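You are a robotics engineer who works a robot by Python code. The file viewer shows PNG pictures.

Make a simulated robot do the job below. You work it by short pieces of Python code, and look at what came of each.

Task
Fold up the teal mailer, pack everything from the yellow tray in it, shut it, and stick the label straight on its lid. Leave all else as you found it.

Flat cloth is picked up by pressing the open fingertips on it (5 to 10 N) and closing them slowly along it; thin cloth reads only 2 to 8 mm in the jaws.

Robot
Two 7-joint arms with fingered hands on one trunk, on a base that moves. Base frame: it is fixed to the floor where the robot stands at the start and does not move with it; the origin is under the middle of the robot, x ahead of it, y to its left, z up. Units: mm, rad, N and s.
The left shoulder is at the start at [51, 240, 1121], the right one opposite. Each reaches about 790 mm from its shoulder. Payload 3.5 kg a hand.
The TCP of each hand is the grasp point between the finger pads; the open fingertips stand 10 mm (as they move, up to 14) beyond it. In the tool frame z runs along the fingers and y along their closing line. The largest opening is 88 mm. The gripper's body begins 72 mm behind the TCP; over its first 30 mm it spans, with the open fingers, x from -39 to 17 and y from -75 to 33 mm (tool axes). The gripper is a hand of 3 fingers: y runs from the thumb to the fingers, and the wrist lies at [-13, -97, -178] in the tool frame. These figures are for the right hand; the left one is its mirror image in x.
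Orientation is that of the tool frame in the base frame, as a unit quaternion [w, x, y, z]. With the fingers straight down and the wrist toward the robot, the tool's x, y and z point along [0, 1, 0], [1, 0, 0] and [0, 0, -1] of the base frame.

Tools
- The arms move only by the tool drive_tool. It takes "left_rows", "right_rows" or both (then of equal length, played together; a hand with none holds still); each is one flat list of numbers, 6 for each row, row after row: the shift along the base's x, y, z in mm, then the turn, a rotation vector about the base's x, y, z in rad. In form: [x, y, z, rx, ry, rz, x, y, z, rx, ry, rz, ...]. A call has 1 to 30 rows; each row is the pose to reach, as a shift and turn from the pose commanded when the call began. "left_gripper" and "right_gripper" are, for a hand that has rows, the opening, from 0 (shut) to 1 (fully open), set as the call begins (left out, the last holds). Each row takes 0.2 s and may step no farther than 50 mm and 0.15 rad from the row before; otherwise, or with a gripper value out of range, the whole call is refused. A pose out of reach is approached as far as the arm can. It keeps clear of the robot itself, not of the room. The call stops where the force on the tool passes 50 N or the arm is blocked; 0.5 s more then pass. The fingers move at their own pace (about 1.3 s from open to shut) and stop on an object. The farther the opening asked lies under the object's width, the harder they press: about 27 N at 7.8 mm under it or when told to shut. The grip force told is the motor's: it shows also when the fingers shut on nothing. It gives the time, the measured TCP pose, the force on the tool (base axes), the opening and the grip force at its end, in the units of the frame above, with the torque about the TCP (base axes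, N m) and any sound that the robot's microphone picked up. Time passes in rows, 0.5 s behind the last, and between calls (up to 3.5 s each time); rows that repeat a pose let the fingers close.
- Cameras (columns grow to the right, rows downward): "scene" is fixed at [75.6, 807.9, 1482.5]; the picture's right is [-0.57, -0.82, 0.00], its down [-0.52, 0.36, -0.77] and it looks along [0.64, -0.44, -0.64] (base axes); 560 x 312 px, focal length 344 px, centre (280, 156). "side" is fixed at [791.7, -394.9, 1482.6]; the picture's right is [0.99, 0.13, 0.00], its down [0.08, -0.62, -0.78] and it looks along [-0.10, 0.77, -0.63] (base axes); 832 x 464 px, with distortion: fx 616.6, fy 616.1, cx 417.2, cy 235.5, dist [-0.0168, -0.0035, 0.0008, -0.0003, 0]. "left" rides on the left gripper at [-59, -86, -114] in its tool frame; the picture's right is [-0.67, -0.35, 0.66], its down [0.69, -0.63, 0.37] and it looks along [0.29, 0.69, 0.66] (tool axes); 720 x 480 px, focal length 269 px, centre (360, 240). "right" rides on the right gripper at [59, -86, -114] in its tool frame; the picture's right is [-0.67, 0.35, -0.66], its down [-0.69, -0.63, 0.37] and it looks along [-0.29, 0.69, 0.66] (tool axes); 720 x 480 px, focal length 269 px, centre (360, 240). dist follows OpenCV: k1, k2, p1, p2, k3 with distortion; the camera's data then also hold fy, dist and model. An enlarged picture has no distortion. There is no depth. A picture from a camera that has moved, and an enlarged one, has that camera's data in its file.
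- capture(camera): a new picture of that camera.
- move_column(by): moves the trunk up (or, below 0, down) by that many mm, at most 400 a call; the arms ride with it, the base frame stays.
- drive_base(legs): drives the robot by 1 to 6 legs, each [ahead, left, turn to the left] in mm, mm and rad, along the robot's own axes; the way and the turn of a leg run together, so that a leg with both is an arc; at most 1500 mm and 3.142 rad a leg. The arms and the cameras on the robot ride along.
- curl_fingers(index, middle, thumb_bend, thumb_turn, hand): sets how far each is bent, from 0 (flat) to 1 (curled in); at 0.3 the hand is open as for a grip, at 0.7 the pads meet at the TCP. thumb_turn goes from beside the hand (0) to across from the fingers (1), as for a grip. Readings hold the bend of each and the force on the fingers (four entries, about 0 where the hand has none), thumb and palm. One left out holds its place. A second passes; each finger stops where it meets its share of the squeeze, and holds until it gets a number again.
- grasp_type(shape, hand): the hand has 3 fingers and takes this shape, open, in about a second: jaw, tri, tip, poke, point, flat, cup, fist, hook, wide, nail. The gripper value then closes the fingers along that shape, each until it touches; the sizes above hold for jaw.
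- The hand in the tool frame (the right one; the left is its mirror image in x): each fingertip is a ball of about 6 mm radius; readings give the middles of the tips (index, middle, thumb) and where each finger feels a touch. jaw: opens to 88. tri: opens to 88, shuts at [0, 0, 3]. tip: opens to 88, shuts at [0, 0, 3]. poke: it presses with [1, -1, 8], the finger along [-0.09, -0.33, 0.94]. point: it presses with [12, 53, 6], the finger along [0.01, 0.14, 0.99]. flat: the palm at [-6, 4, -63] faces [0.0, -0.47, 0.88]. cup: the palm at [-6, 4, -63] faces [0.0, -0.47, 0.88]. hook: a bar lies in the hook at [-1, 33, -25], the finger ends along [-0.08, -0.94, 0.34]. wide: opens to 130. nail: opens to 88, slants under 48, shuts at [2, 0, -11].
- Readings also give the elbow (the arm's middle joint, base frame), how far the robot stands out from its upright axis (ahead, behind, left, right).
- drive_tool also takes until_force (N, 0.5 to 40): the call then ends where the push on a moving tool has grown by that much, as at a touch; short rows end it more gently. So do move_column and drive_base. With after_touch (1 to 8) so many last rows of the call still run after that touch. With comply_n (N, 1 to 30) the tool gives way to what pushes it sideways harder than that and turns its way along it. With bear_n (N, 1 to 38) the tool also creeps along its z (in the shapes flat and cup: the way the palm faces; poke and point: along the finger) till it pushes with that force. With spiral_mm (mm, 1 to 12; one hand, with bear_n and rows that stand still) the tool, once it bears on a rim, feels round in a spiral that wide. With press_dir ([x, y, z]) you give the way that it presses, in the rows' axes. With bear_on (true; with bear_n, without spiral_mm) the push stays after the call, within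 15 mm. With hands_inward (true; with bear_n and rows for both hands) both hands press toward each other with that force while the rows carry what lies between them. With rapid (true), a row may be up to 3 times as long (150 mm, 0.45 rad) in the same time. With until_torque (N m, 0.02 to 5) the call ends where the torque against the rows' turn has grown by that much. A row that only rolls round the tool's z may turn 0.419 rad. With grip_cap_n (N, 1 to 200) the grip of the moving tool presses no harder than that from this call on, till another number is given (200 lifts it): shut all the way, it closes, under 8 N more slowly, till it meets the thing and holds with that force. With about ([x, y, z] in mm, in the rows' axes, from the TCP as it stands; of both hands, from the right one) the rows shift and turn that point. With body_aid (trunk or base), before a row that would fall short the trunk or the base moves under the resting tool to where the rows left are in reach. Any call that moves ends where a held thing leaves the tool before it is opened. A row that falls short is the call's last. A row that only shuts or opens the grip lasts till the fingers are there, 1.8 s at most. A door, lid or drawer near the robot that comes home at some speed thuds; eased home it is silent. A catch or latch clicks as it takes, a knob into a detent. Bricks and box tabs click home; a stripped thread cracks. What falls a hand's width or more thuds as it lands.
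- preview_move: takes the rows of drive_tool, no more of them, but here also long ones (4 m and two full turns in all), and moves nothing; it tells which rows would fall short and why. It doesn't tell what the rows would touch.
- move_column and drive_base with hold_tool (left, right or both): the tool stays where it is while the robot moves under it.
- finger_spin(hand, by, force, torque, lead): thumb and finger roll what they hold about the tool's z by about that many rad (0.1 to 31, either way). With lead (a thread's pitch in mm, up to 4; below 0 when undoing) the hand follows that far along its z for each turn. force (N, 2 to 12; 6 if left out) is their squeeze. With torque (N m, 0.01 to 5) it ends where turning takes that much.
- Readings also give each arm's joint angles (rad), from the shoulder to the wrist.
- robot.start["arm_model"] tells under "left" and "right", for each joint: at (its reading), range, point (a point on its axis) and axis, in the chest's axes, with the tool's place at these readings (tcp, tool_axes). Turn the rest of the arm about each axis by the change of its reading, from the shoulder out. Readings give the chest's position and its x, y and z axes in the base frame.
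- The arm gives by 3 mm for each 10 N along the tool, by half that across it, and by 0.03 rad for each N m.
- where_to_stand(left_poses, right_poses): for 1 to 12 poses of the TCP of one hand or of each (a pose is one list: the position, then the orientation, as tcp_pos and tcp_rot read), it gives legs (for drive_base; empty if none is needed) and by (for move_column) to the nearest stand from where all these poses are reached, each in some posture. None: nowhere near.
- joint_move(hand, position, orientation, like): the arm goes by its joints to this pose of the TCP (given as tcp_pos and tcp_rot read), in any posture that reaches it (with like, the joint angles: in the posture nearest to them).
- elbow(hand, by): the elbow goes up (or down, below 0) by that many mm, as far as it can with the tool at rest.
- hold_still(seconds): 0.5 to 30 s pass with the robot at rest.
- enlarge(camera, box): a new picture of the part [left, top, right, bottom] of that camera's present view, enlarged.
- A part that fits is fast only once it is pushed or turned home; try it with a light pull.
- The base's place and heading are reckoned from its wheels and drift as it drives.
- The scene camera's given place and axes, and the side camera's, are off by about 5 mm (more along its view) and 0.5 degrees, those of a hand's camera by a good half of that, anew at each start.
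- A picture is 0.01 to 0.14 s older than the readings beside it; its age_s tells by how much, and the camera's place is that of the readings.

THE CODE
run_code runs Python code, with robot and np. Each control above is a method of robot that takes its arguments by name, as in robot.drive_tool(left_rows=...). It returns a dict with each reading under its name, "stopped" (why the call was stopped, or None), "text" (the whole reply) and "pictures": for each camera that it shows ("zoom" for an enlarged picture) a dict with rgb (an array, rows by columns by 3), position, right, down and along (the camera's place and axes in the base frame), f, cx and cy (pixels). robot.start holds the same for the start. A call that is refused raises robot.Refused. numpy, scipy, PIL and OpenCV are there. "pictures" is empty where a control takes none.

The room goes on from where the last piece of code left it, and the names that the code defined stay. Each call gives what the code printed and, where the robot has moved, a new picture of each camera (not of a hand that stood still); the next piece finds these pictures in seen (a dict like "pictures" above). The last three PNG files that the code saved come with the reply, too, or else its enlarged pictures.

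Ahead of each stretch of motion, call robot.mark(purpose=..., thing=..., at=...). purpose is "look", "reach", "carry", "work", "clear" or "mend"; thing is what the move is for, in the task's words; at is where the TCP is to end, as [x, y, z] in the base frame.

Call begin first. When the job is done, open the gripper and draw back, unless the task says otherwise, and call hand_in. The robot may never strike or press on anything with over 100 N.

Request:
begin()

```text
The code runs in /workdir/runs/start0.
time_s: 0.0
left_tcp_pos: [307.5, 456.7, 1036.3]
left_tcp_rot: [0.001, 0.708, 0.706, 0.0]
left_wrist_force: [0.1, -1.5, 0.2]
left_ft_torque: [0.0, 0.0, -0.02]
left_gripper_width: 87.6
left_gripper_force: 0.1
left_shape: jaw
left_bend: [0.3, 0.3, 0.3, 0.97]
left_finger forces: [0.0, 0.0, 0.0, 0.0, 0.0, 0.0]
left_fingertips: [[-5.2, 49.2, 2.4], [9.4, 50.1, 2.8], [0.0, -50.3, 1.5]]
left_joint angles: [-0.546, 1.216, 1.21, 2.306, 2.093, -1.766, 0.859]
left_elbow: [-34.6, 525.6, 1073.4]
right_tcp_pos: [461.7, 67.7, 984.3]
right_tcp_rot: [-0.001, 0.707, 0.707, 0.0]
right_wrist_force: [0.0, -0.3, 0.3]
right_ft_torque: [-0.02, -0.01, -0.01]
right_gripper_width: 87.5
right_gripper_force: 0.0
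right_shape: jaw
right_bend: [0.3, 0.3, 0.3, 0.97]
right_finger forces: [0.0, 0.1, 0.1, 0.0, 0.0, 0.1]
right_fingertips: [[5.0, 49.2, 1.9], [-9.2, 49.3, 3.0], [-0.5, -50.3, 1.3]]
right_joint angles: [2.128, 0.515, -1.621, 1.848, -2.358, 1.597, -1.745]
right_elbow: [358.4, -216.8, 1255.6]
trunk travel left (down, up): [-200.0, 255.0]
robot x, y, heading: [-1.9, -3.0, 0.008]
stands out: [526.0, 230.0, 586.0, 300.0]
chest position: [23.4, 2.3, 1121.8]
chest axes: [[0.9849, -0.0003, -0.1731], [0.0, 1.0, -0.0019], [0.1731, 0.0018, 0.9849]]
at 0 s; pictures: scene, right, left, side
```

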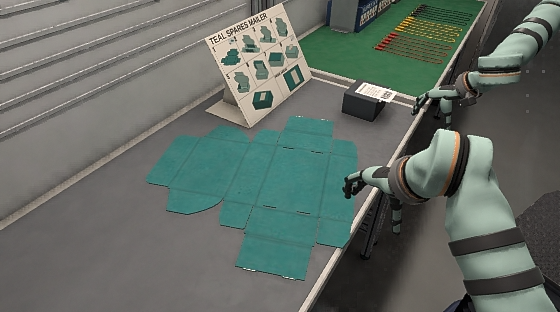

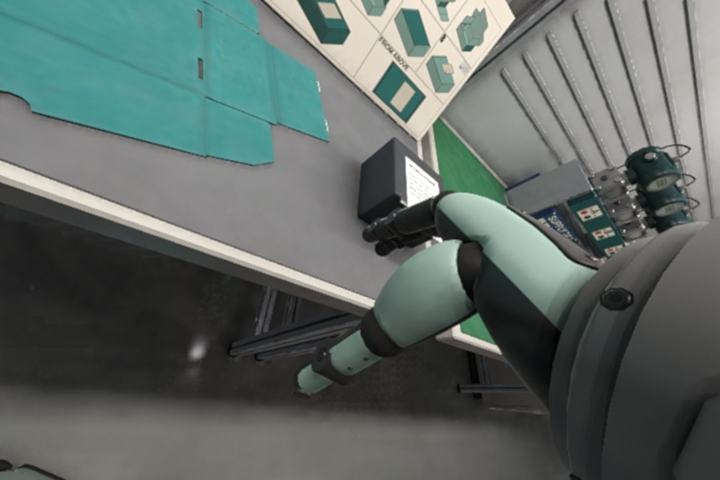

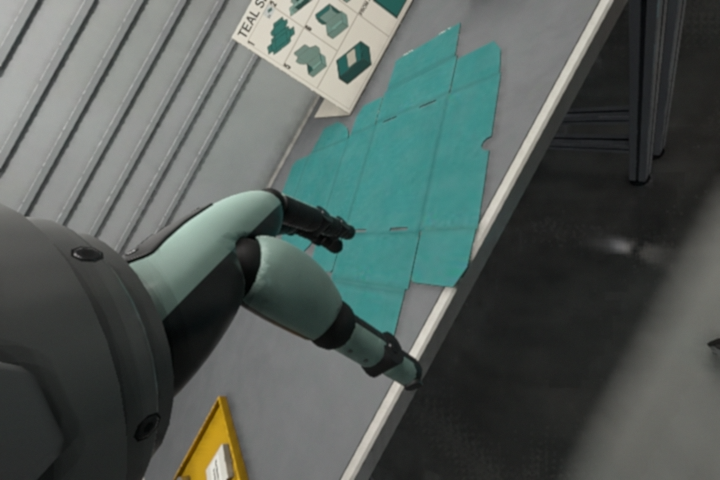

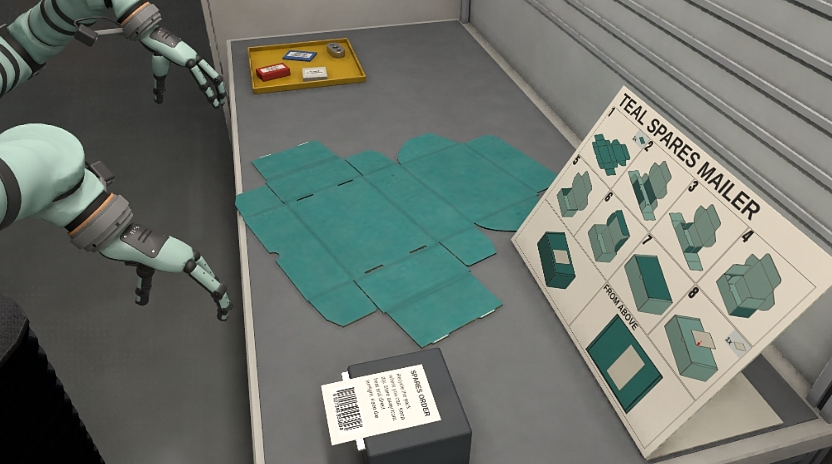

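```python
import json
print(robot.start.keys())
print(json.dumps(robot.start['arm_model'])[:3000])
from PIL import Image
for k,p in robot.start['pictures'].items():
    print(k,{a:b for a,b in p.items() if a!='rgb'})
r=robot.enlarge(camera='side',box=[500,70,832,464])
r=robot.enlarge(camera='scene',box=[195,0,325,135])
r=robot.enlarge(camera='side',box=[225,115,565,360])
```

```text
dict_keys(['stopped', 'text', 'time_s', 'left_tcp_pos', 'left_tcp_rot', 'left_wrist_force', 'left_ft_torque', 'left_gripper_width', 'left_gripper_force', 'left_shape', 'left_bend', 'left_finger forces', 'left_fingertips', 'left_joint angles', 'left_elbow', 'right_tcp_pos', 'right_tcp_rot', 'right_wrist_force', 'right_ft_torque', 'right_gripper_width', 'right_gripper_force', 'right_shape', 'right_bend', 'right_finger forces', 'right_fingertips', 'right_joint angles', 'right_elbow', 'trunk travel left (down, up)', 'robot x, y, heading', 'stands out', 'chest position', 'chest axes', 'pictures', 'arm_model'])
{"left": {"at": [-0.54681, 1.21667, 1.21004, 2.30541, 2.09282, -1.76627, 0.85818], "range": [[-1.15192, 2.96706], [-0.40143, 2.56563], [-2.56563, 2.56563], [0.03491, 2.51327], [-2.86234, 2.86234], [-2.86234, 2.86234], [-3.00197, 3.00197]], "point": [[37.2, 170.9, 1.2], [26.8, 237.4, 4.1], [-1.7, 319.8, -19.5], [-48.6, 523.9, -57.2], [23.9, 523.3, 5.6], [164.1, 463.6, 126.4], [204.4, 463.7, 88.9]], "axis": [[0.001, -0.9548, -0.2973], [0.8552, 0.1549, -0.4946], [0.3161, -0.9121, 0.2611], [0.6552, 0.0109, -0.7554], [-0.7211, 0.3071, -0.621], [-0.8126, -0.5654, -0.1415], [-0.7324, -0.0024, 0.6809]], "slides": [false, false, false, false, false, false, false], "tcp": [290.6, 451.5, -31.8], "tool_axes": [[0.0003, 1.0, 0.0038], [0.9846, -0.0009, 0.1751], [0.1751, 0.0037, -0.9845]]}, "right": {"at":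 [2.12791, 0.51452, -1.62193, 1.84883, -2.35829, 1.59645, -1.74515], "range": [[-1.15192, 2.96706], [-0.40143, 2.56563], [-2.56563, 2.56563], [0.03491, 2.51327], [-2.86234, 2.86234], [-2.86234, 2.86234], [-3.00197, 3.00197]], "point": [[37.3, -175.1, 0.5], [54.2, -233.5, 29.6], [129.0, -238.2, 80.0], [309.5, -221.5, 191.3], [331.7, -130.2, 171.7], [326.3, 50.7, 100.7], [366.5, 50.8, 63.2]], "axis": [[-0.0004, -0.9559, 0.2938], [0.5306, -0.2492, -0.8101], [0.8281, -0.0514, 0.5582], [-0.5207, 0.2982, 0.7999], [-0.0276, 0.9306, -0.3649], [-0.2157, 0.1529, -0.9644], [0.7315, 0.0026, -0.6818]], "slides": [false, false, false, false, false, false, false], "tcp": [452.6, 63.9, -57.5], "tool_axes": [[-0.0007, 1.0, 0.003], [0.9848, 0.0002, 0.1739], [0.1739, 0.0031, -0.9848]]}}
scene {'position': array([  75.6,  807.9, 1482.5]), 'right': array([-0.5671, -0.8236,  0.    ]), 'down': array([-0.5231,  0.3602, -0.7724]), 'along': array([ 0.6362, -0.4381, -0.6351]), 'f': 344.4, 'cx': 280.0, 'cy': 156.0, 'age_s': 0.12}
right {'position': array([ 376.1,  126.8, 1099.2]), 'right': array([ 0.3495, -0.6692,  0.6558]), 'down': array([-0.63  , -0.6859, -0.3642]), 'along': array([ 0.6935, -0.2859, -0.6613]), 'f': 268.7, 'cx': 360.0, 'cy': 240.0, 'age_s': 0.024}
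left {'position': array([ 222.6,  396.2, 1150.1]), 'right': array([-0.3501, -0.6695, -0.655 ]), 'down': array([-0.6292,  0.6862, -0.365 ]), 'along': array([ 0.6939,  0.2844, -0.6615]), 'f': 268.7, 'cx': 360.0, 'cy': 240.0, 'age_s': 0.036}
side {'position': array([ 791.7, -394.9, 1482.6]), 'right': array([0.9909, 0.1347, 0.    ]), 'down': array([ 0.0844, -0.6211, -0.7792]), 'along': array([-0.1049,  0.7721, -0.6268]), 'f': 616.6, 'cx': 417.2, 'cy': 235.5, 'fy': 616.1, 'dist': array([-0.0168, -0.0035,  0.0008, -0.0003,  0.    ]), 'model': 'radial', 'age_s': 0.088}
at 0 s; pictures: 002_zoom.png, 003_zoom.png, 004_zoom.png
```

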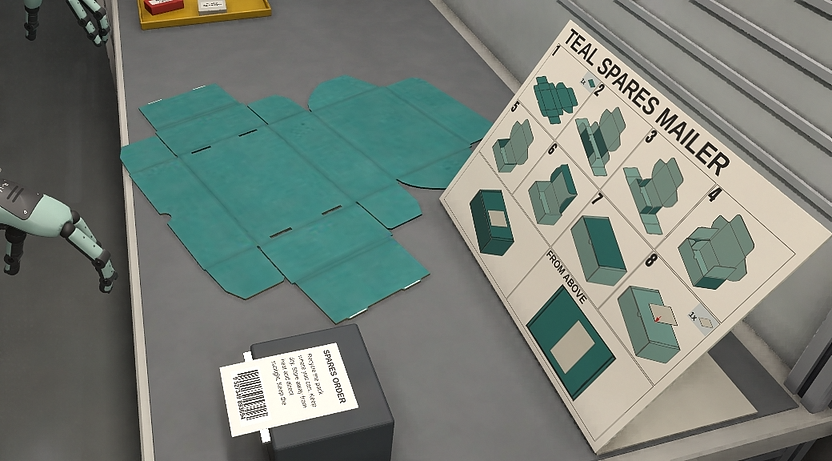

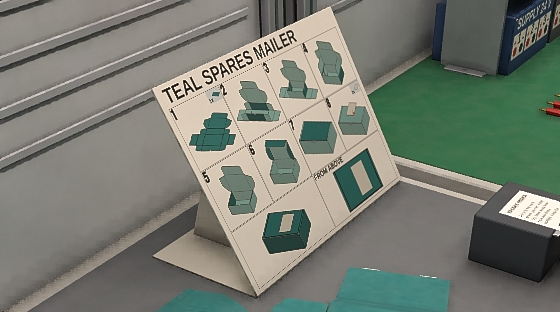

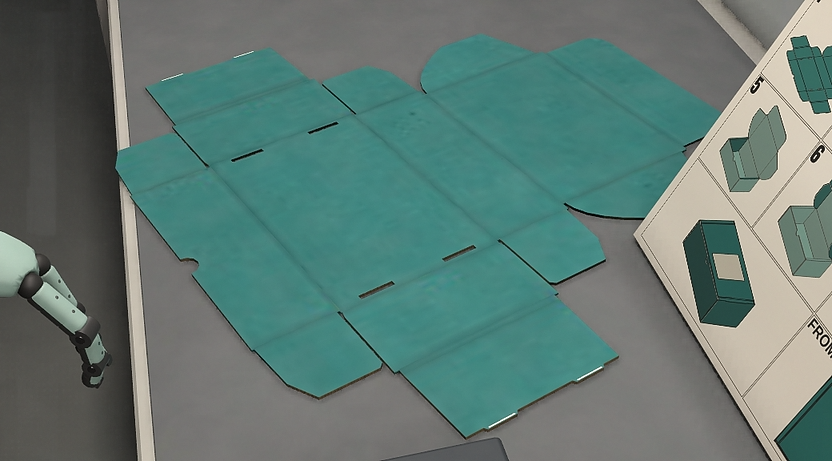

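```python
import cv2
def rect(pic, quad, W,H):
    M=cv2.getPerspectiveTransform(np.float32(quad),np.float32([[0,0],[W,0],[W,H],[0,H]]))
    return cv2.warpPerspective(pic,M,(W,H),flags=cv2.INTER_CUBIC)
r=robot.enlarge(camera='side',box=[540,110,700,240])
print({a:b for a,b in r['pictures']['zoom'].items() if a!='rgb'})
r=robot.enlarge(camera='side',box=[640,170,810,330])
r=robot.enlarge(camera='side',box=[530,230,790,430])
```

```text
{'position': array([ 791.7, -394.9, 1482.6]), 'right': array([0.9909, 0.1347, 0.    ]), 'down': array([ 0.0844, -0.6211, -0.7792]), 'along': array([-0.1049,  0.7721, -0.6268]), 'f': 2170.5, 'cx': -300.8, 'cy': 444.9, 'age_s': 0.088}
at 0 s; pictures: 005_zoom.png, 006_zoom.png, 007_zoom.png
```

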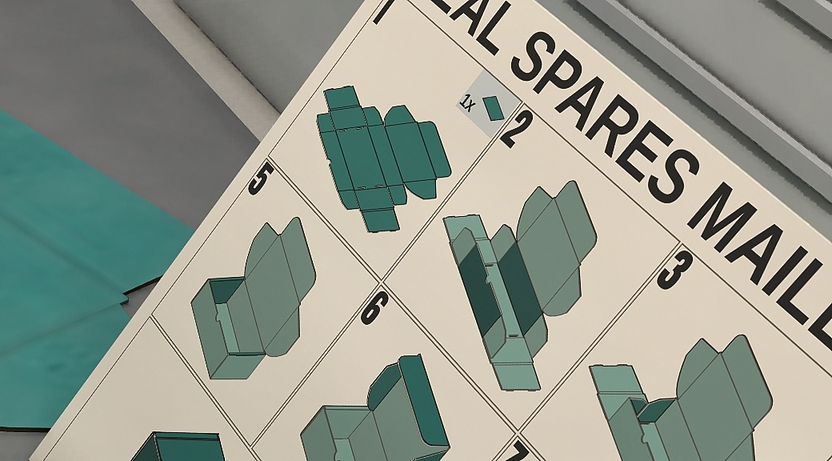

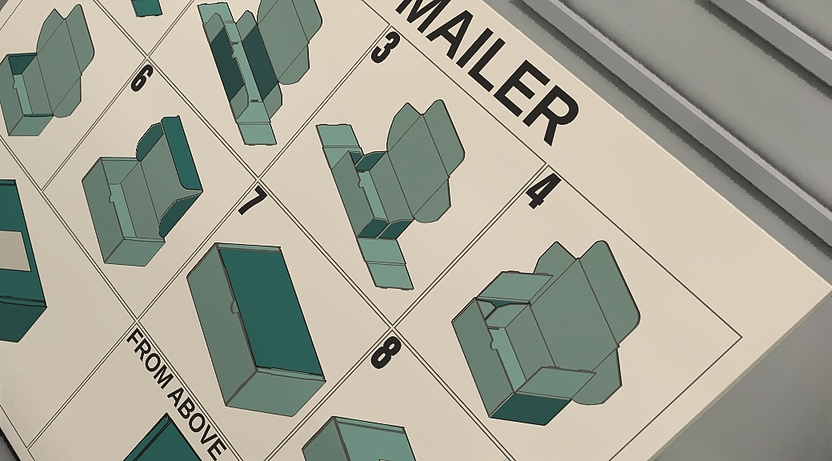

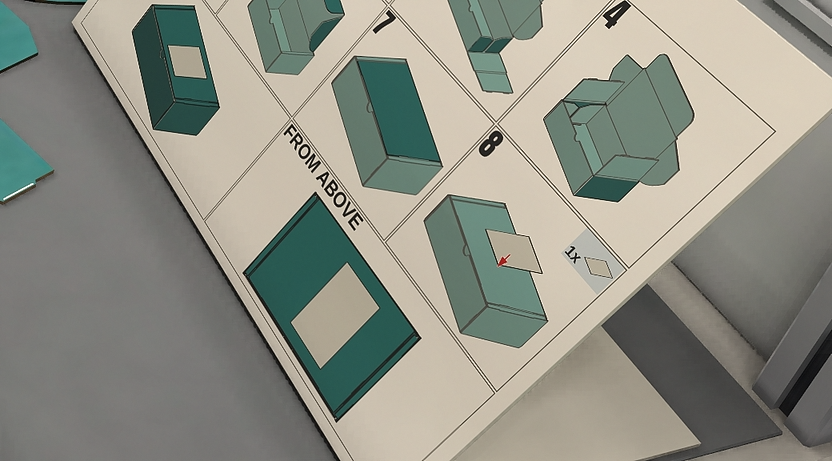

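```python
def ray(p,u,v):
    if 'dist' in p:
        K=np.array([[p['f'],0,p['cx']],[0,p['fy'],p['cy']],[0,0,1]])
        x,y=cv2.undistortPoints(np.array([[[u,v]]],float),K,np.array(p['dist']))[0,0]
    else:
        x=(u-p['cx'])/p['f']; y=(v-p['cy'])/p['f']
    d=p['right']*x+p['down']*y+p['along']
    return np.array(p['position'],float),d/np.linalg.norm(d)
def onz(p,u,v,z):
    o,d=ray(p,u,v); return o+d*(z-o[2])/d[2]
def proj(p,P):
    P=np.asarray(P,float); q=P-p['position']
    x=q@p['right']; y=q@p['down']; z=q@p['along']
    x=x/z;y=y/z
    if 'dist' in p:
        k1,k2,p1,p2,k3=p['dist']; r2=x*x+y*y; s=1+k1*r2+k2*r2*r2+k3*r2**3
        x,y=x*s+2*p1*x*y+p2*(r2+2*x*x), y*s+p1*(r2+2*y*y)+2*p2*x*y
        return np.stack([p['f']*x+p['cx'],p['fy']*y+p['cy']],-1)
    return np.stack([p['f']*x+p['cx'],p['f']*y+p['cy']],-1)
def tri(*obs):
    A=np.zeros((3,3));b=np.zeros(3);R=[]
    for p,u,v in obs:
        o,d=ray(p,u,v);M=np.eye(3)-np.outer(d,d);A+=M;b+=M@o;R.append((o,M))
    X=np.linalg.solve(A,b)
    return X,[round(float(np.linalg.norm(M@(X-o))),1) for o,M in R]
def zoom(cam,box): return robot.enlarge(camera=cam,box=[int(b) for b in box])['pictures']['zoom']
def plane_view(pics,O,U,V,W,H,s):
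    # pixel (i,j) -> O+U*i/s+V*j/s
    i,j=np.meshgrid(np.arange(W),np.arange(H))
    P=np.asarray(O,float)+i[...,None]/s*np.asarray(U,float)+j[...,None]/s*np.asarray(V,float)
    out=np.zeros((H,W,3),np.uint8)
    for p in pics:
        uv=proj(p,P).astype(np.float32)-0.5
        h,w=p['rgb'].shape[:2]
        ok=(uv[...,0]>=1)&(uv[...,0]<w-2)&(uv[...,1]>=1)&(uv[...,1]<h-2)&(((P-p['position'])@p['along'])>0)
        im=cv2.remap(np.ascontiguousarray(p['rgb']),uv[...,0],uv[...,1],cv2.INTER_CUBIC)
        out[ok]=im[ok]
    return out
S0=robot.start['pictures']
sd,sc=S0['side'],S0['scene']
TL,e=tri((sd,625,86),(sc,205,38));print(TL,e)
BL,e=tri((sd,511,240),(sc,249.5,128));print(BL,e)
BR,e=tri((sd,645,458),(sc,311,77));print(BR,e)
zs=[zoom('side',[x,y,x+180,y+100]) for x in (500,652) for y in (80,160,240,320,364)]
U=(BR-BL);w=np.linalg.norm(U);U/=w;V=BL-TL;h=np.linalg.norm(V);V/=h
print(w,h,U@V)
s=4
im=plane_view([sd]+zs,TL,U,V,int(w*s),int(h*s),s)
Image.fromarray(im).save('card.png')
```

```text
[ 975.60814722  436.93457627 1117.21766606] [9.9, 9.9]
[844.48745728 383.62452788 867.29669336] [10.3, 10.3]
[999.60145891  16.04339317 870.79743541] [11.7, 11.7]
398.98433464640556 287.2195835734671 -0.014117369518259185
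at 0 s; pictures: card.png
```

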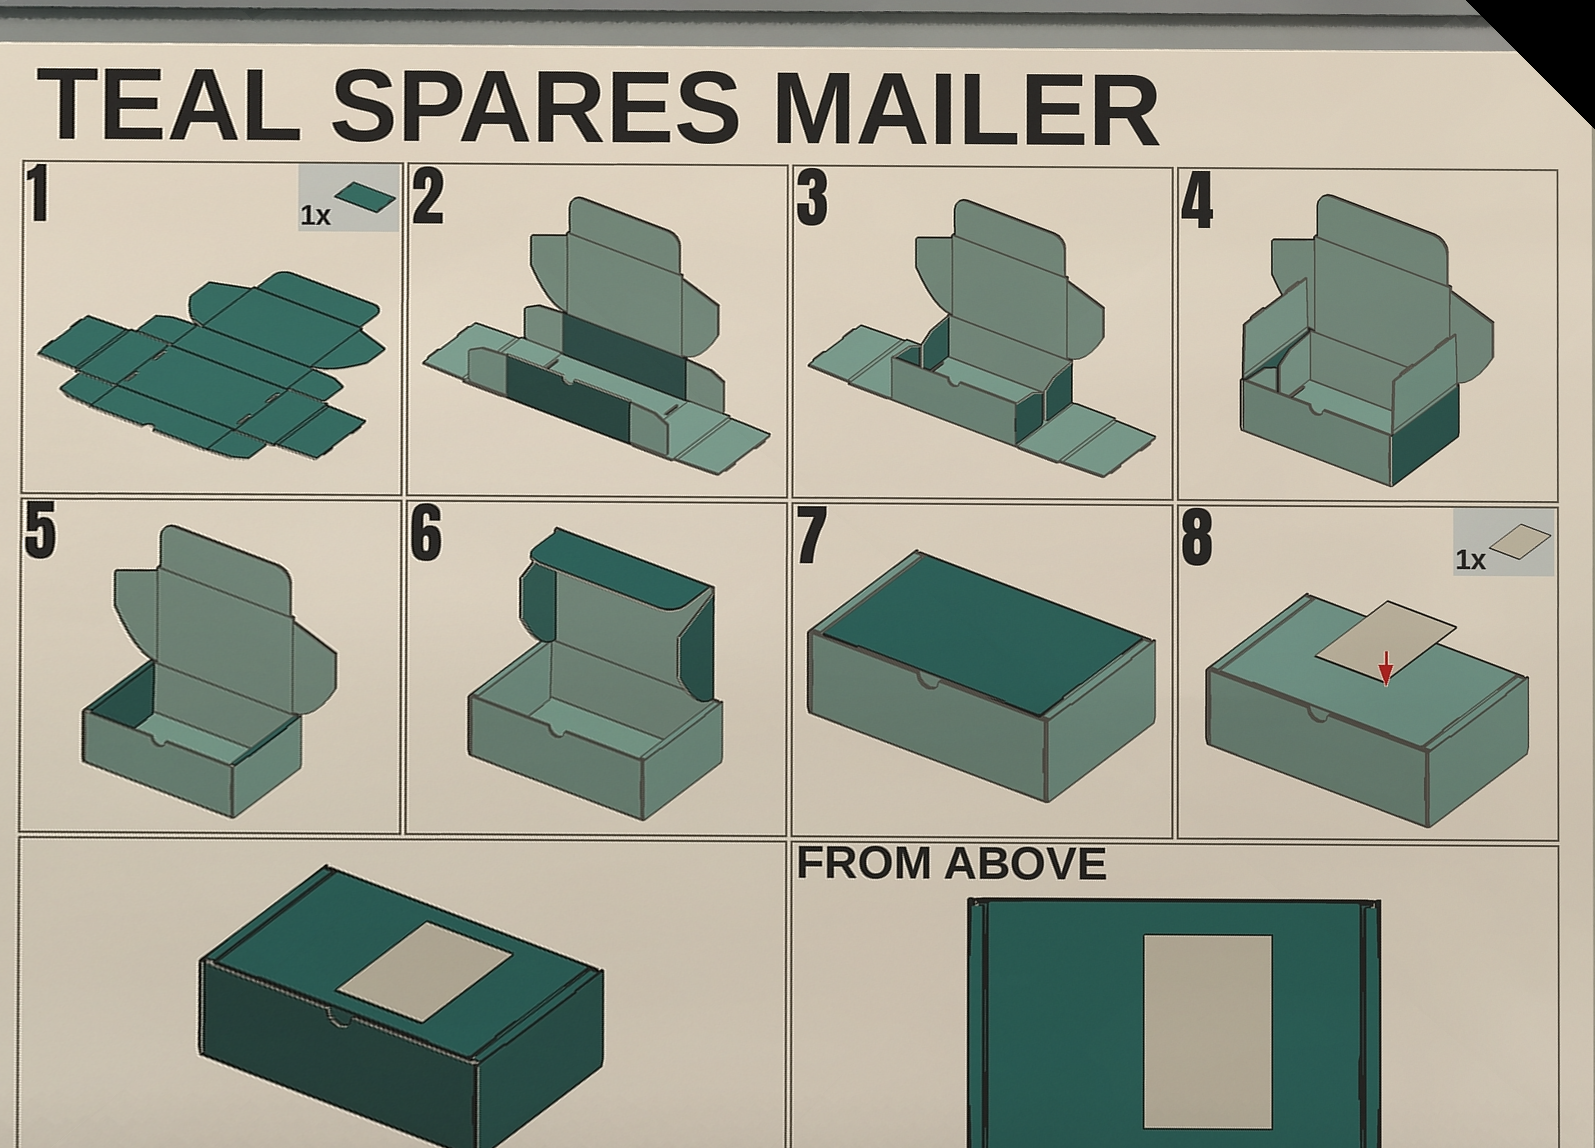

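```python
im=plane_view([sd]+zs,TL+V*190,U,V,int(w*s),int(130*s),s)
Image.fromarray(im).save('card2.png')
zr=zoom('right',[0,0,360,240]); zl=zoom('left',[230,10,650,290]); zc=zoom('scene',[130,105,380,290])
Image.fromarray(zr['rgb']).save('a.png');Image.fromarray(zl['rgb']).save('b.png')
print(zr['rgb'].shape,zl['rgb'].shape,zc['rgb'].shape)
```

```text
(480, 720, 3) (480, 720, 3) (312, 560, 3)
at 0 s; pictures: card2.png, a.png, b.png
```

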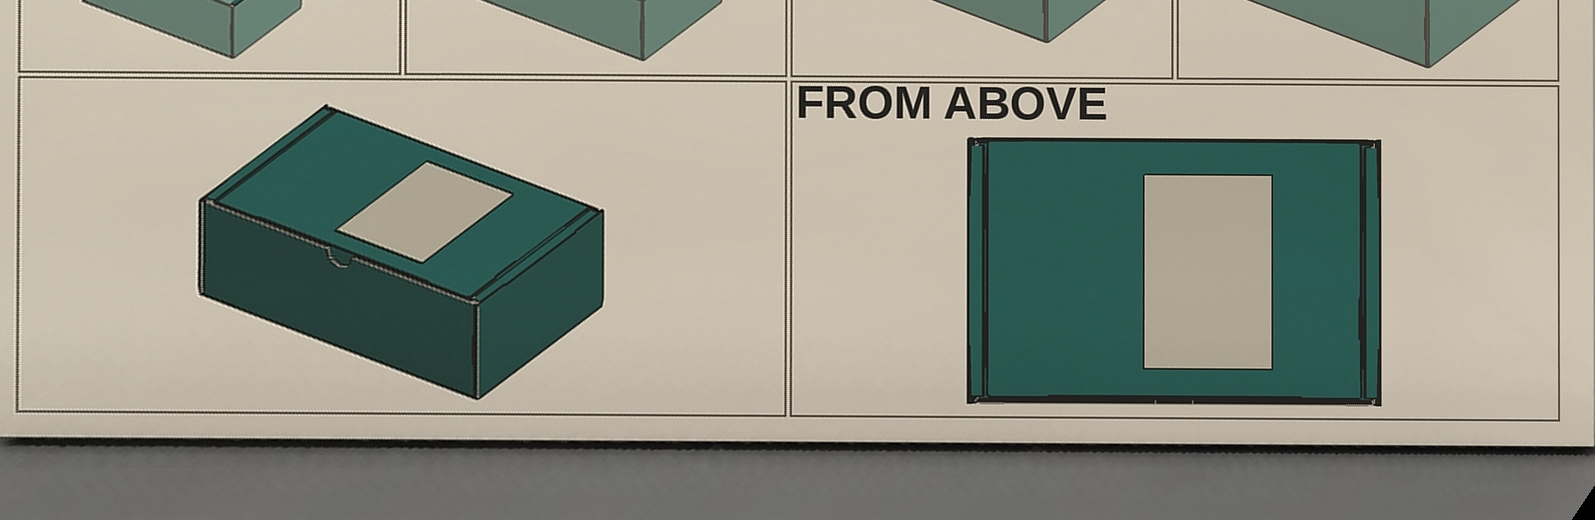

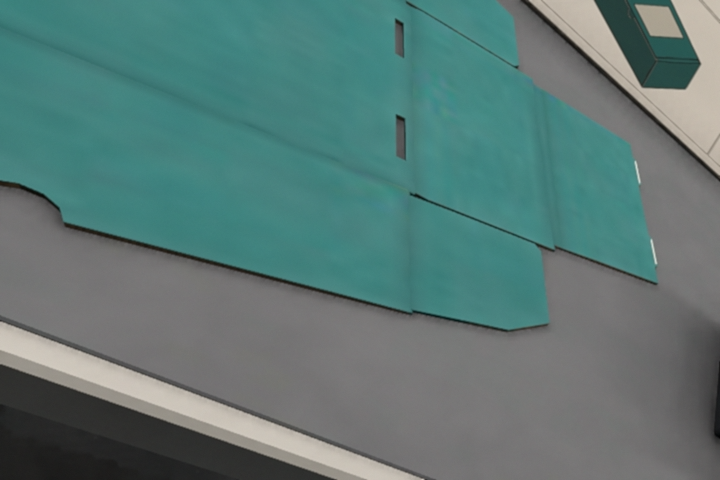

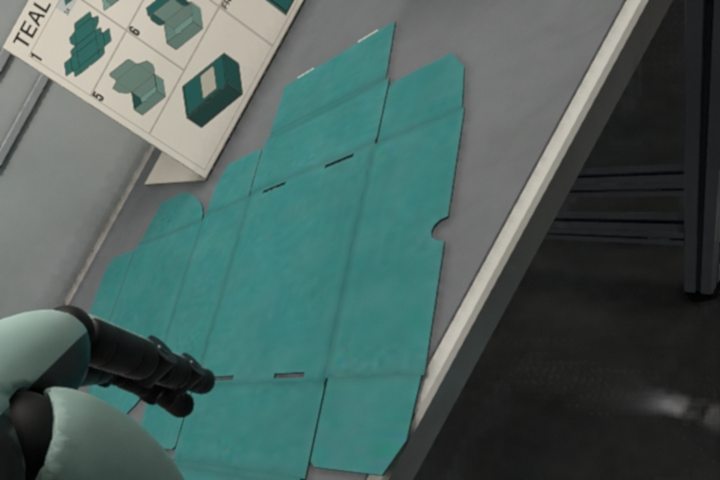

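```python
zs4=zoom('side',[225,115,565,360])
zc1=zoom('scene',[230,105,380,189]); zc2=zoom('scene',[205,190,375,285]); zc3=zoom('scene',[135,120,305,215])
def up(p,k=2): return Image.fromarray(p['rgb']).resize((p['rgb'].shape[1]*k,p['rgb'].shape[0]*k),Image.BICUBIC)
up(zc1).save('a.png');up(zc2).save('b.png');up(zs4).save('c.png')
```

```text
at 0 s; pictures: a.png, b.png, c.png
```

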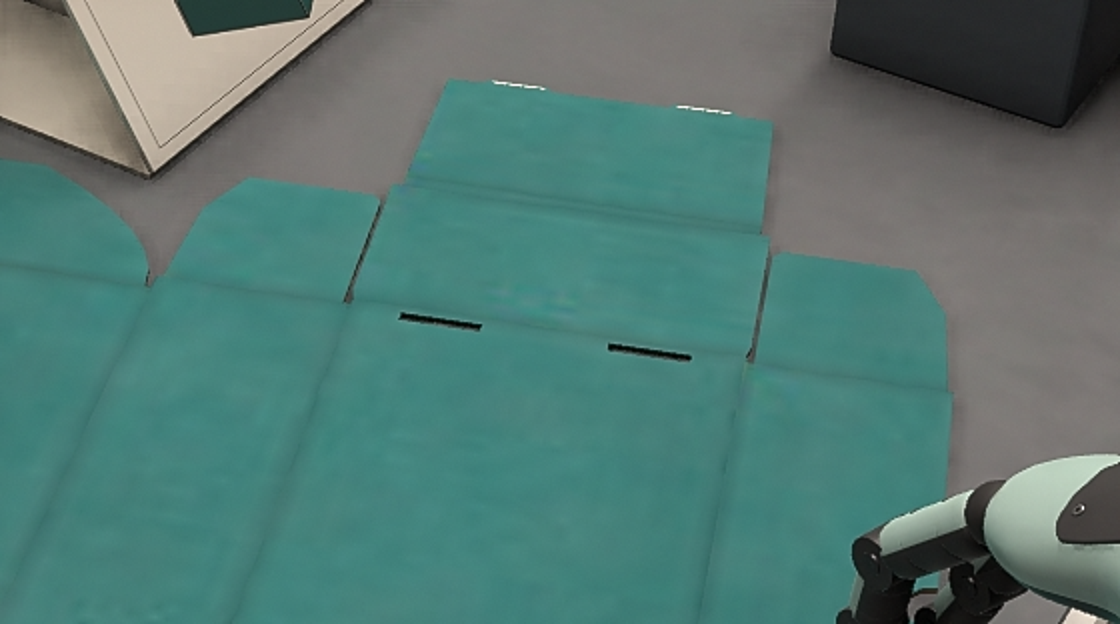

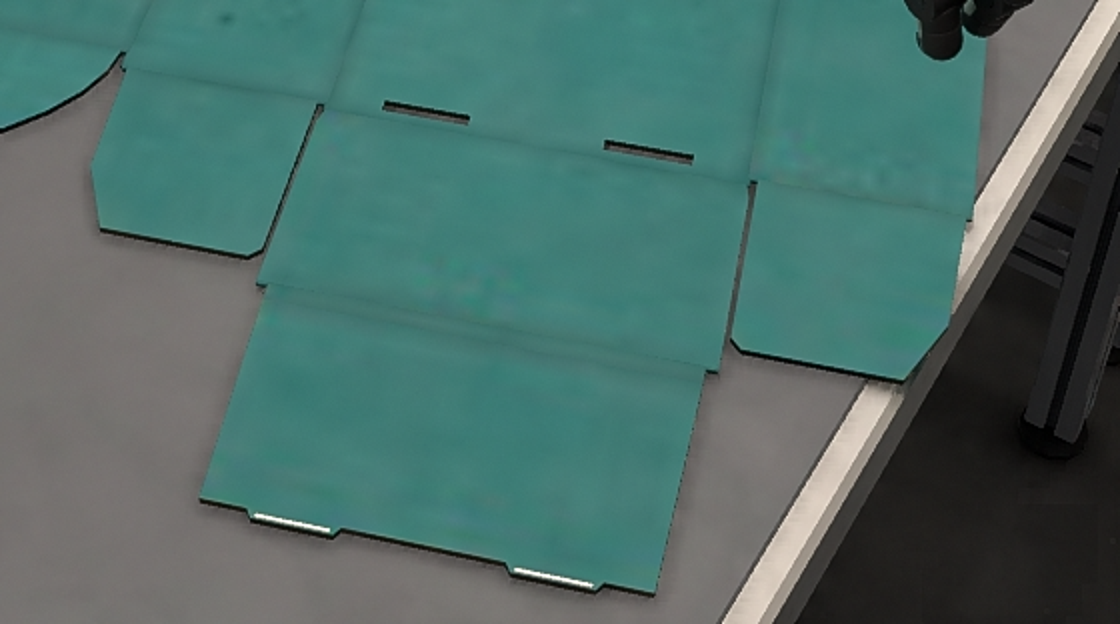

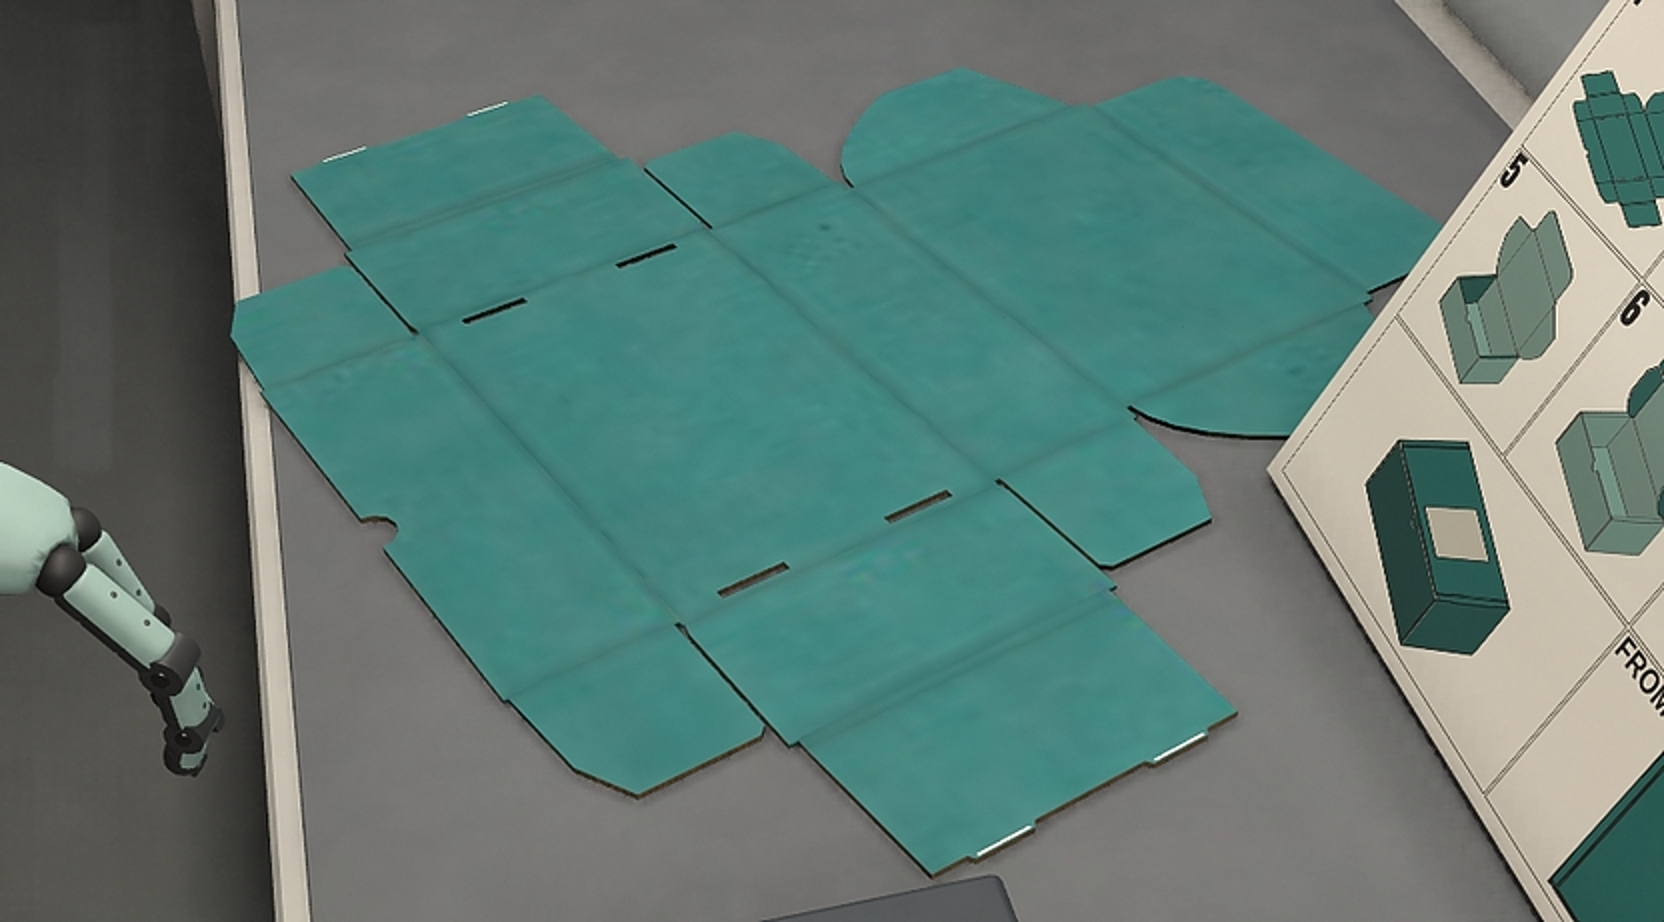

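```python
from scipy.spatial.transform import Rotation as Rot
from scipy.optimize import least_squares
def Rq(q): return Rot.from_quat([q[1],q[2],q[3],q[0]]).as_matrix()
obs={
'A':[('right',zr,657,282),('left',zl,395,22),('side',zs4,931/2,873/2),('scene',zc1,773/2,121/2)],
'B':[('right',zr,632,144),('left',zl,286,87),('side',zs4,1237/2,711/2),('scene',zc1,448/2,80/2)],
'D':[('right',zr,401,137),('left',zl,339,161),('side',zs4,754/2,579.5/2),('scene',zc1,650/2,352/2)],
'E':[('right',zr,399.5,38),('left',zl,274,187),('side',zs4,918/2,506.5/2),('scene',zc1,440/2,321.5/2)],
'F':[('left',zl,289,376),('side',zs4,494.5/2,310/2),('scene',zc2,648.5/2,152.5/2)],
'G':[('side',zs4,646/2,255.5/2),('scene',zc2,426/2,113/2)],
'H':[('side',zs4,292/2,176/2),('scene',zc2,655/2,591/2)],
'I':[('side',zs4,541/2,95/2),('scene',zc2,200/2,496/2)],
'J':[('right',zr,548,323),('left',zl,455,54),('side',zs4,638/2,793/2),('scene',zc1,917/2,270/2)],
'K':[('side',zs4,1211/2,517/2),('scene',zc1,249/2,178/2)],
'L':[('side',zs4,236/2,300/2),('scene',zc2,904/2,379/2),('left',zl,383,473)],
}
extra={'TL':[('side',sd,625.3,86),('scene',sc,205,38.5)],
 'BLc':[('side',zs4,1281/2,470/2),('scene',zc1,159/2,147/2)]}
def adj(p,c):
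    R=Rot.from_rotvec(c[3:]).as_matrix(); q=dict(p); q['position']=p['position']+c[:3]
    for k in('right','down','along'): q[k]=R@p[k]
    return q
cams=['side','scene','left','right']
names=list(obs); en=list(extra)
def res(x):
    C={c:x[6*i:6*i+6] for i,c in enumerate(cams)}; z=x[24]; r=[]
    for i,n in enumerate(names):
        P=np.r_[x[25+2*i:27+2*i],z]
        for c,p,u,v in obs[n]: r+=list((proj(adj(p,C[c]),P)-[u,v])/0.8)
    o=25+2*len(names)
    for i,n in enumerate(en):
        for c,p,u,v in extra[n]: r+=list((proj(adj(p,C[c]),x[o+3*i:o+3*i+3])-[u,v])/0.8)
    for c in cams:
        k=1 if c in('side','scene') else .55
        r+=list(C[c][:3]/(4*k))+list(C[c][3:]/(0.007*k))
    return np.array(r)
x0=np.r_[np.zeros(24),860,np.concatenate([onz(obs[n][0][1],*obs[n][0][2:],860)[:2] for n in names]),TL,BL]
sol=least_squares(res,x0,x_scale='jac');x=sol.x
print(np.round(x[:24].reshape(4,6),4),x[24],np.abs(sol.fun).max(), (sol.fun**2).sum(),len(sol.fun)-len(x))
cov=np.linalg.inv(sol.jac.T@sol.jac);print(np.sqrt(np.diag(cov))[24:29])
for i,n in enumerate(names):print(n,x[25+2*i:27+2*i].round(1))
CAL={c:x[6*i:6*i+6].copy() for i,c in enumerate(cams)}
ZB=x[24]
im=plane_view([adj(sd,CAL['side']),adj(zs4,CAL['side'])],[1100,900,ZB],[0,-1,0],[-1,0,0],1600,1200,1.6)
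Image.fromarray(im).save('a.png')
im=plane_view([adj(p,CAL['scene']) for p in(sc,zc,zc1,zc2,zc3)],[1100,900,ZB],[0,-1,0],[-1,0,0],1600,1200,1.6)
Image.fromarray(im).save('b.png')
```

```text
[[ 1.9958e+00 -3.6190e-01  1.9068e+00  3.3000e-03 -4.7000e-03 -5.0000e-04]
 [ 4.3458e+00 -1.2639e+00 -4.9115e+00  1.5000e-03  1.0300e-02 -2.7000e-03]
 [-3.5309e+00  3.2420e-01  6.8420e-01 -2.8000e-03 -7.0000e-04 -2.4000e-03]
 [ 1.6126e+00  1.6770e-01  2.2470e-01  1.3000e-03 -6.0000e-04  2.2000e-03]] 859.6161393924818 1.7308960437934218 32.428898026073384 47
[2.17292511 2.18761837 1.78729135 2.48990436 1.89008292]
A [729.4 145.9]
B [834.2 241. ]
D [638.3 289. ]
E [698.  344.2]
F [482.5 458. ]
G [542.8 512.6]
H [347.5 559.7]
I [452.1 655.7]
J [618.  168.1]
K [820.3 353.8]
L [361.  447.4]
at 0 s; pictures: a.png, b.png
```

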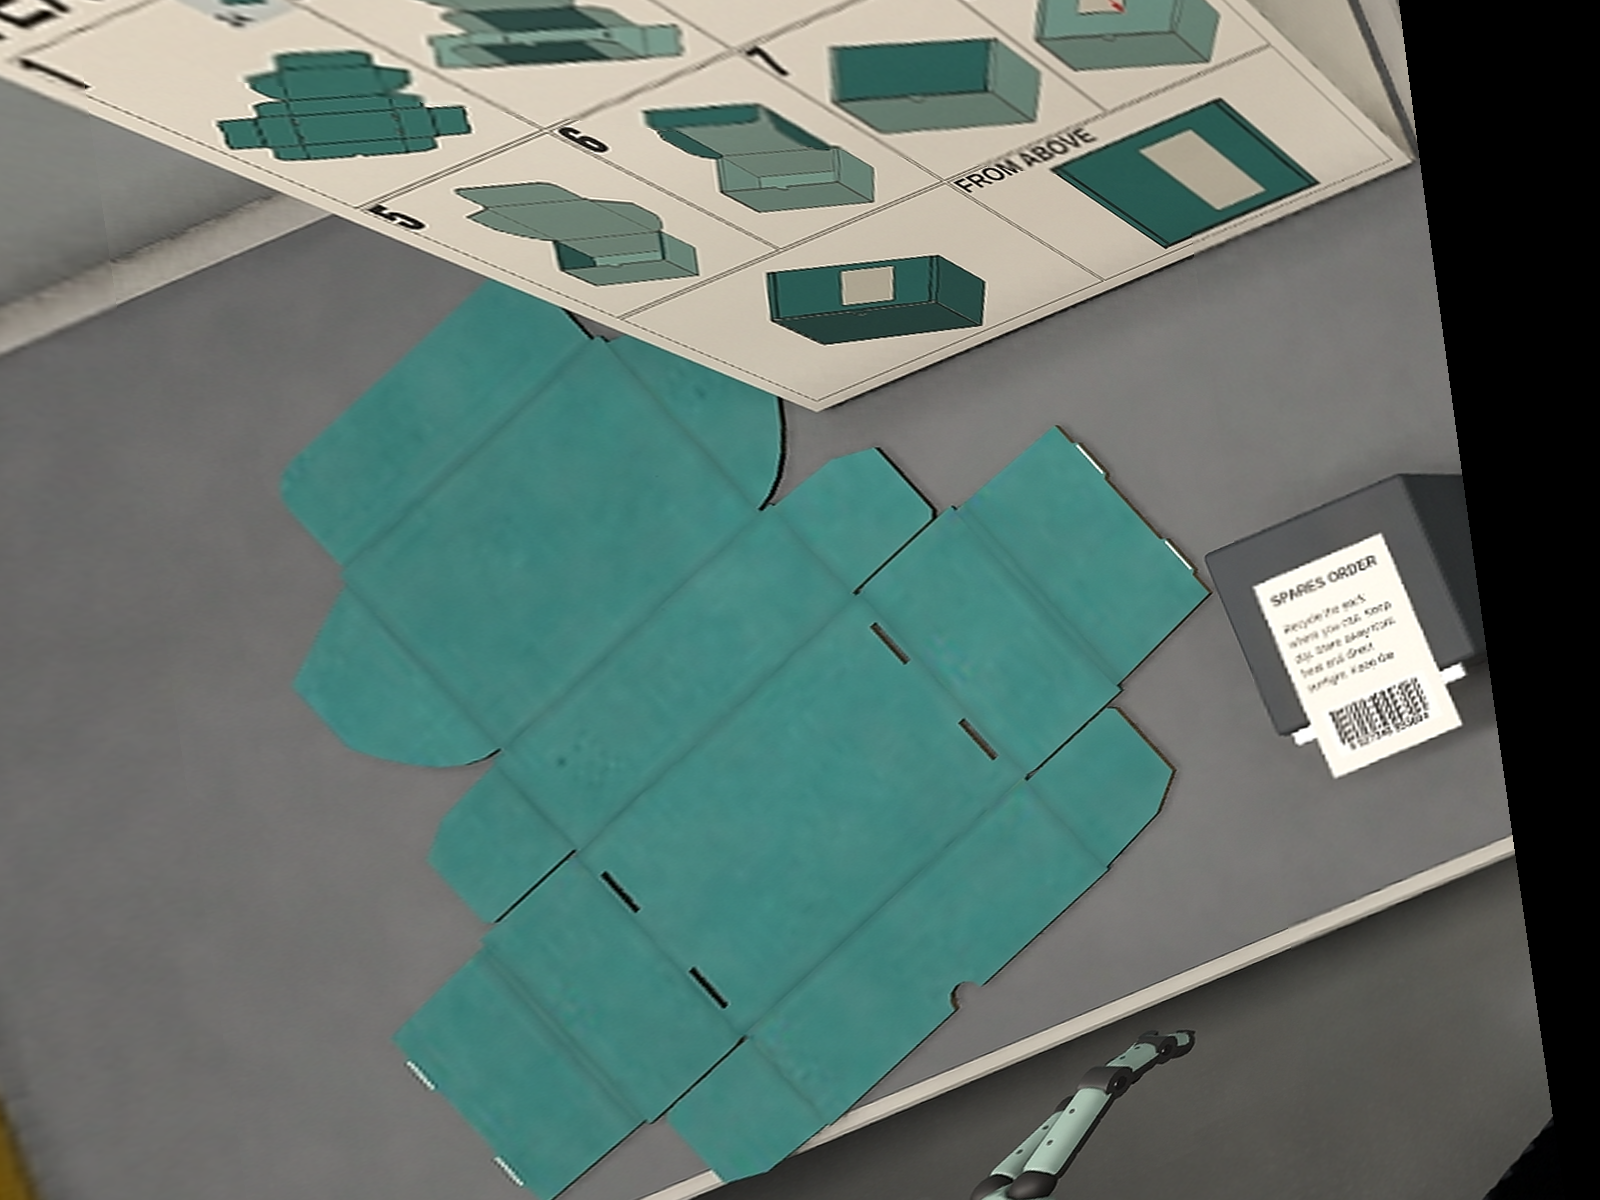

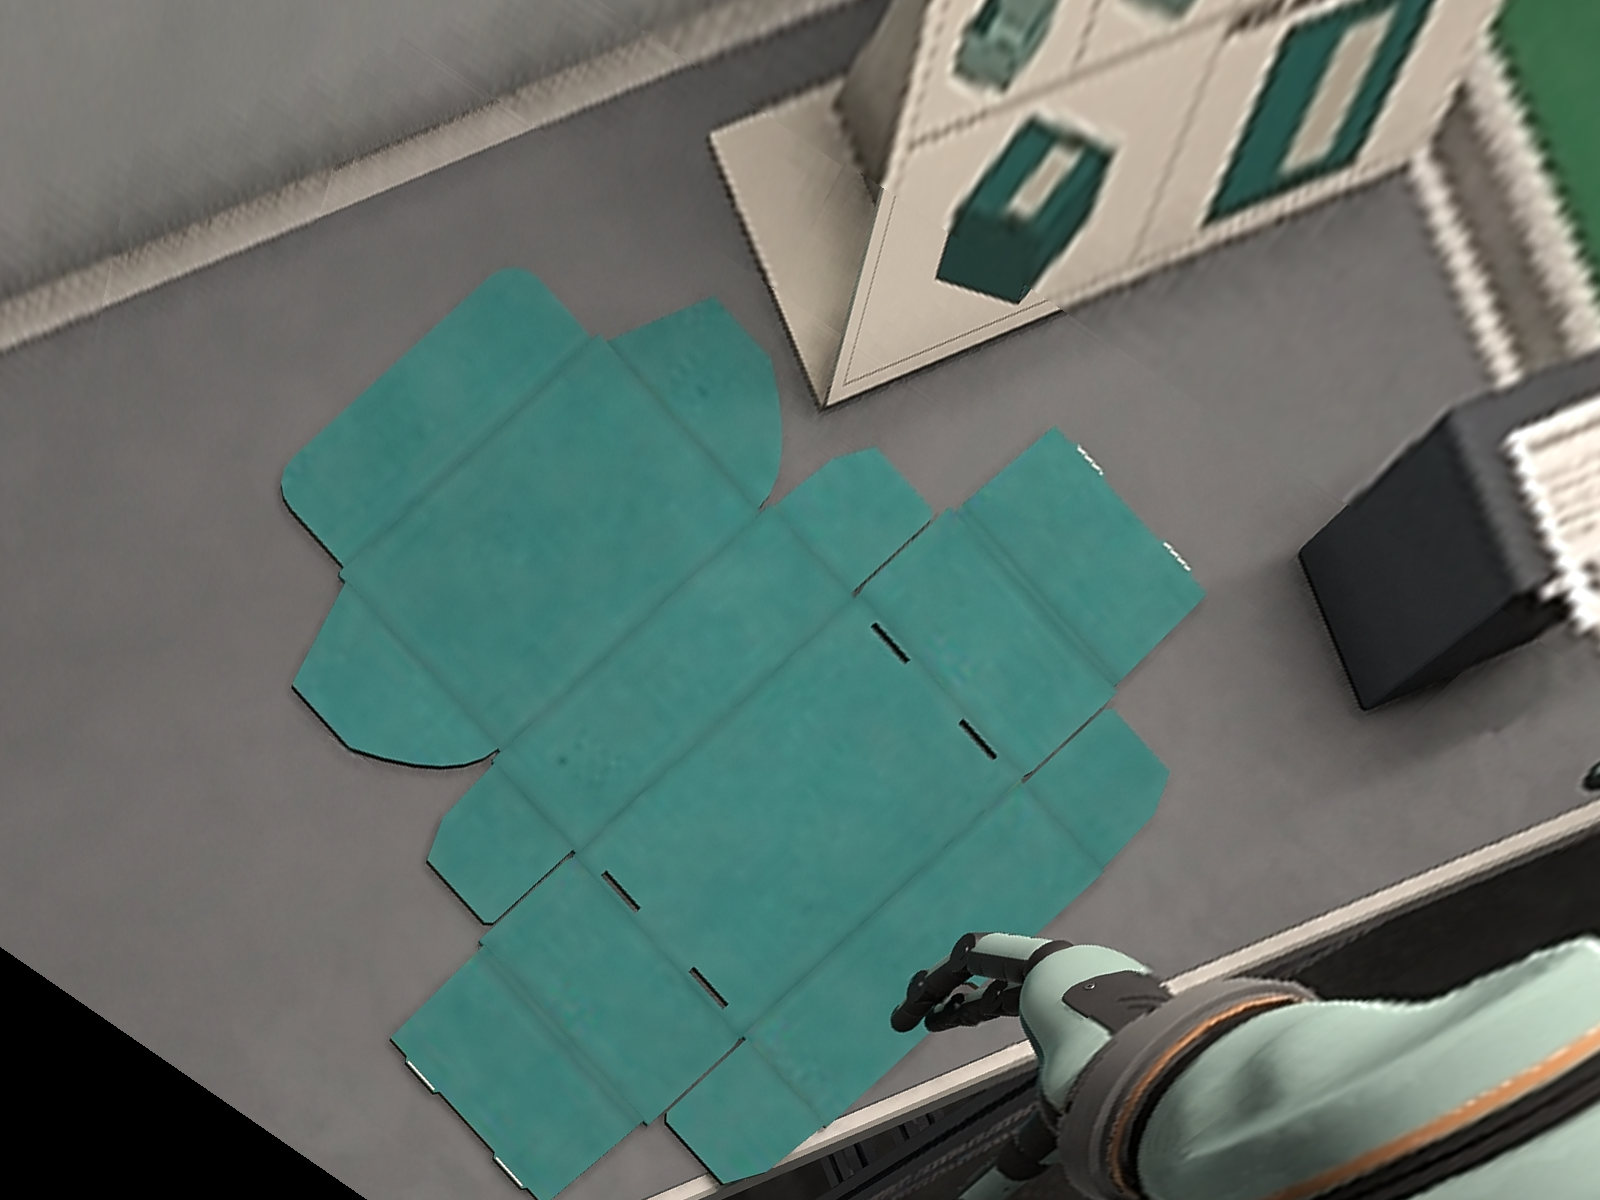

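```python
from PIL import ImageDraw
def gridview(pics,C,th,z,xr,yr,s,name,step=50):
    b=np.array([np.cos(th),np.sin(th),0]);l=np.array([-np.sin(th),np.cos(th),0])
    O=np.r_[C[:2],z]+b*xr[1]+l*yr[1]
    W=int((yr[1]-yr[0])*s);H=int((xr[1]-xr[0])*s)
    im=Image.fromarray(plane_view(pics,O,-l,-b,W,H,s));d=ImageDraw.Draw(im,'RGBA')
    for xx in range(int(np.ceil(xr[0]/step))*step,int(xr[1])+1,step):
        v=(xr[1]-xx)*s;d.line([0,v,W,v],fill=(255,255,0,70));d.text((2,v+1),str(xx),fill=(255,255,0))
    for yy in range(int(np.ceil(yr[0]/step))*step,int(yr[1])+1,step):
        u=(yr[1]-yy)*s;d.line([u,0,u,H],fill=(255,255,0,70));d.text((u+2,2),str(yy),fill=(255,255,0))
    im.save(name);return im
C0=np.array([590.4,401.0]);TH0=np.radians(42.65)
zz=[zoom('side',[x,y,x+180,y+100]) for x in (225,385) for y in (125,190,255)]
gridview([adj(p,CAL['side']) for p in [sd,zs4]+zz],C0,TH0,ZB,[-200,400],[-320,320],2.5,'a.png')
zt=zoom('side',[235,25,385,109]);up(zt).save('b.png')
zd=zoom('side',[290,335,500,464]);up(zd).save('c.png')
```

```text
at 0 s; pictures: a.png, b.png, c.png
```

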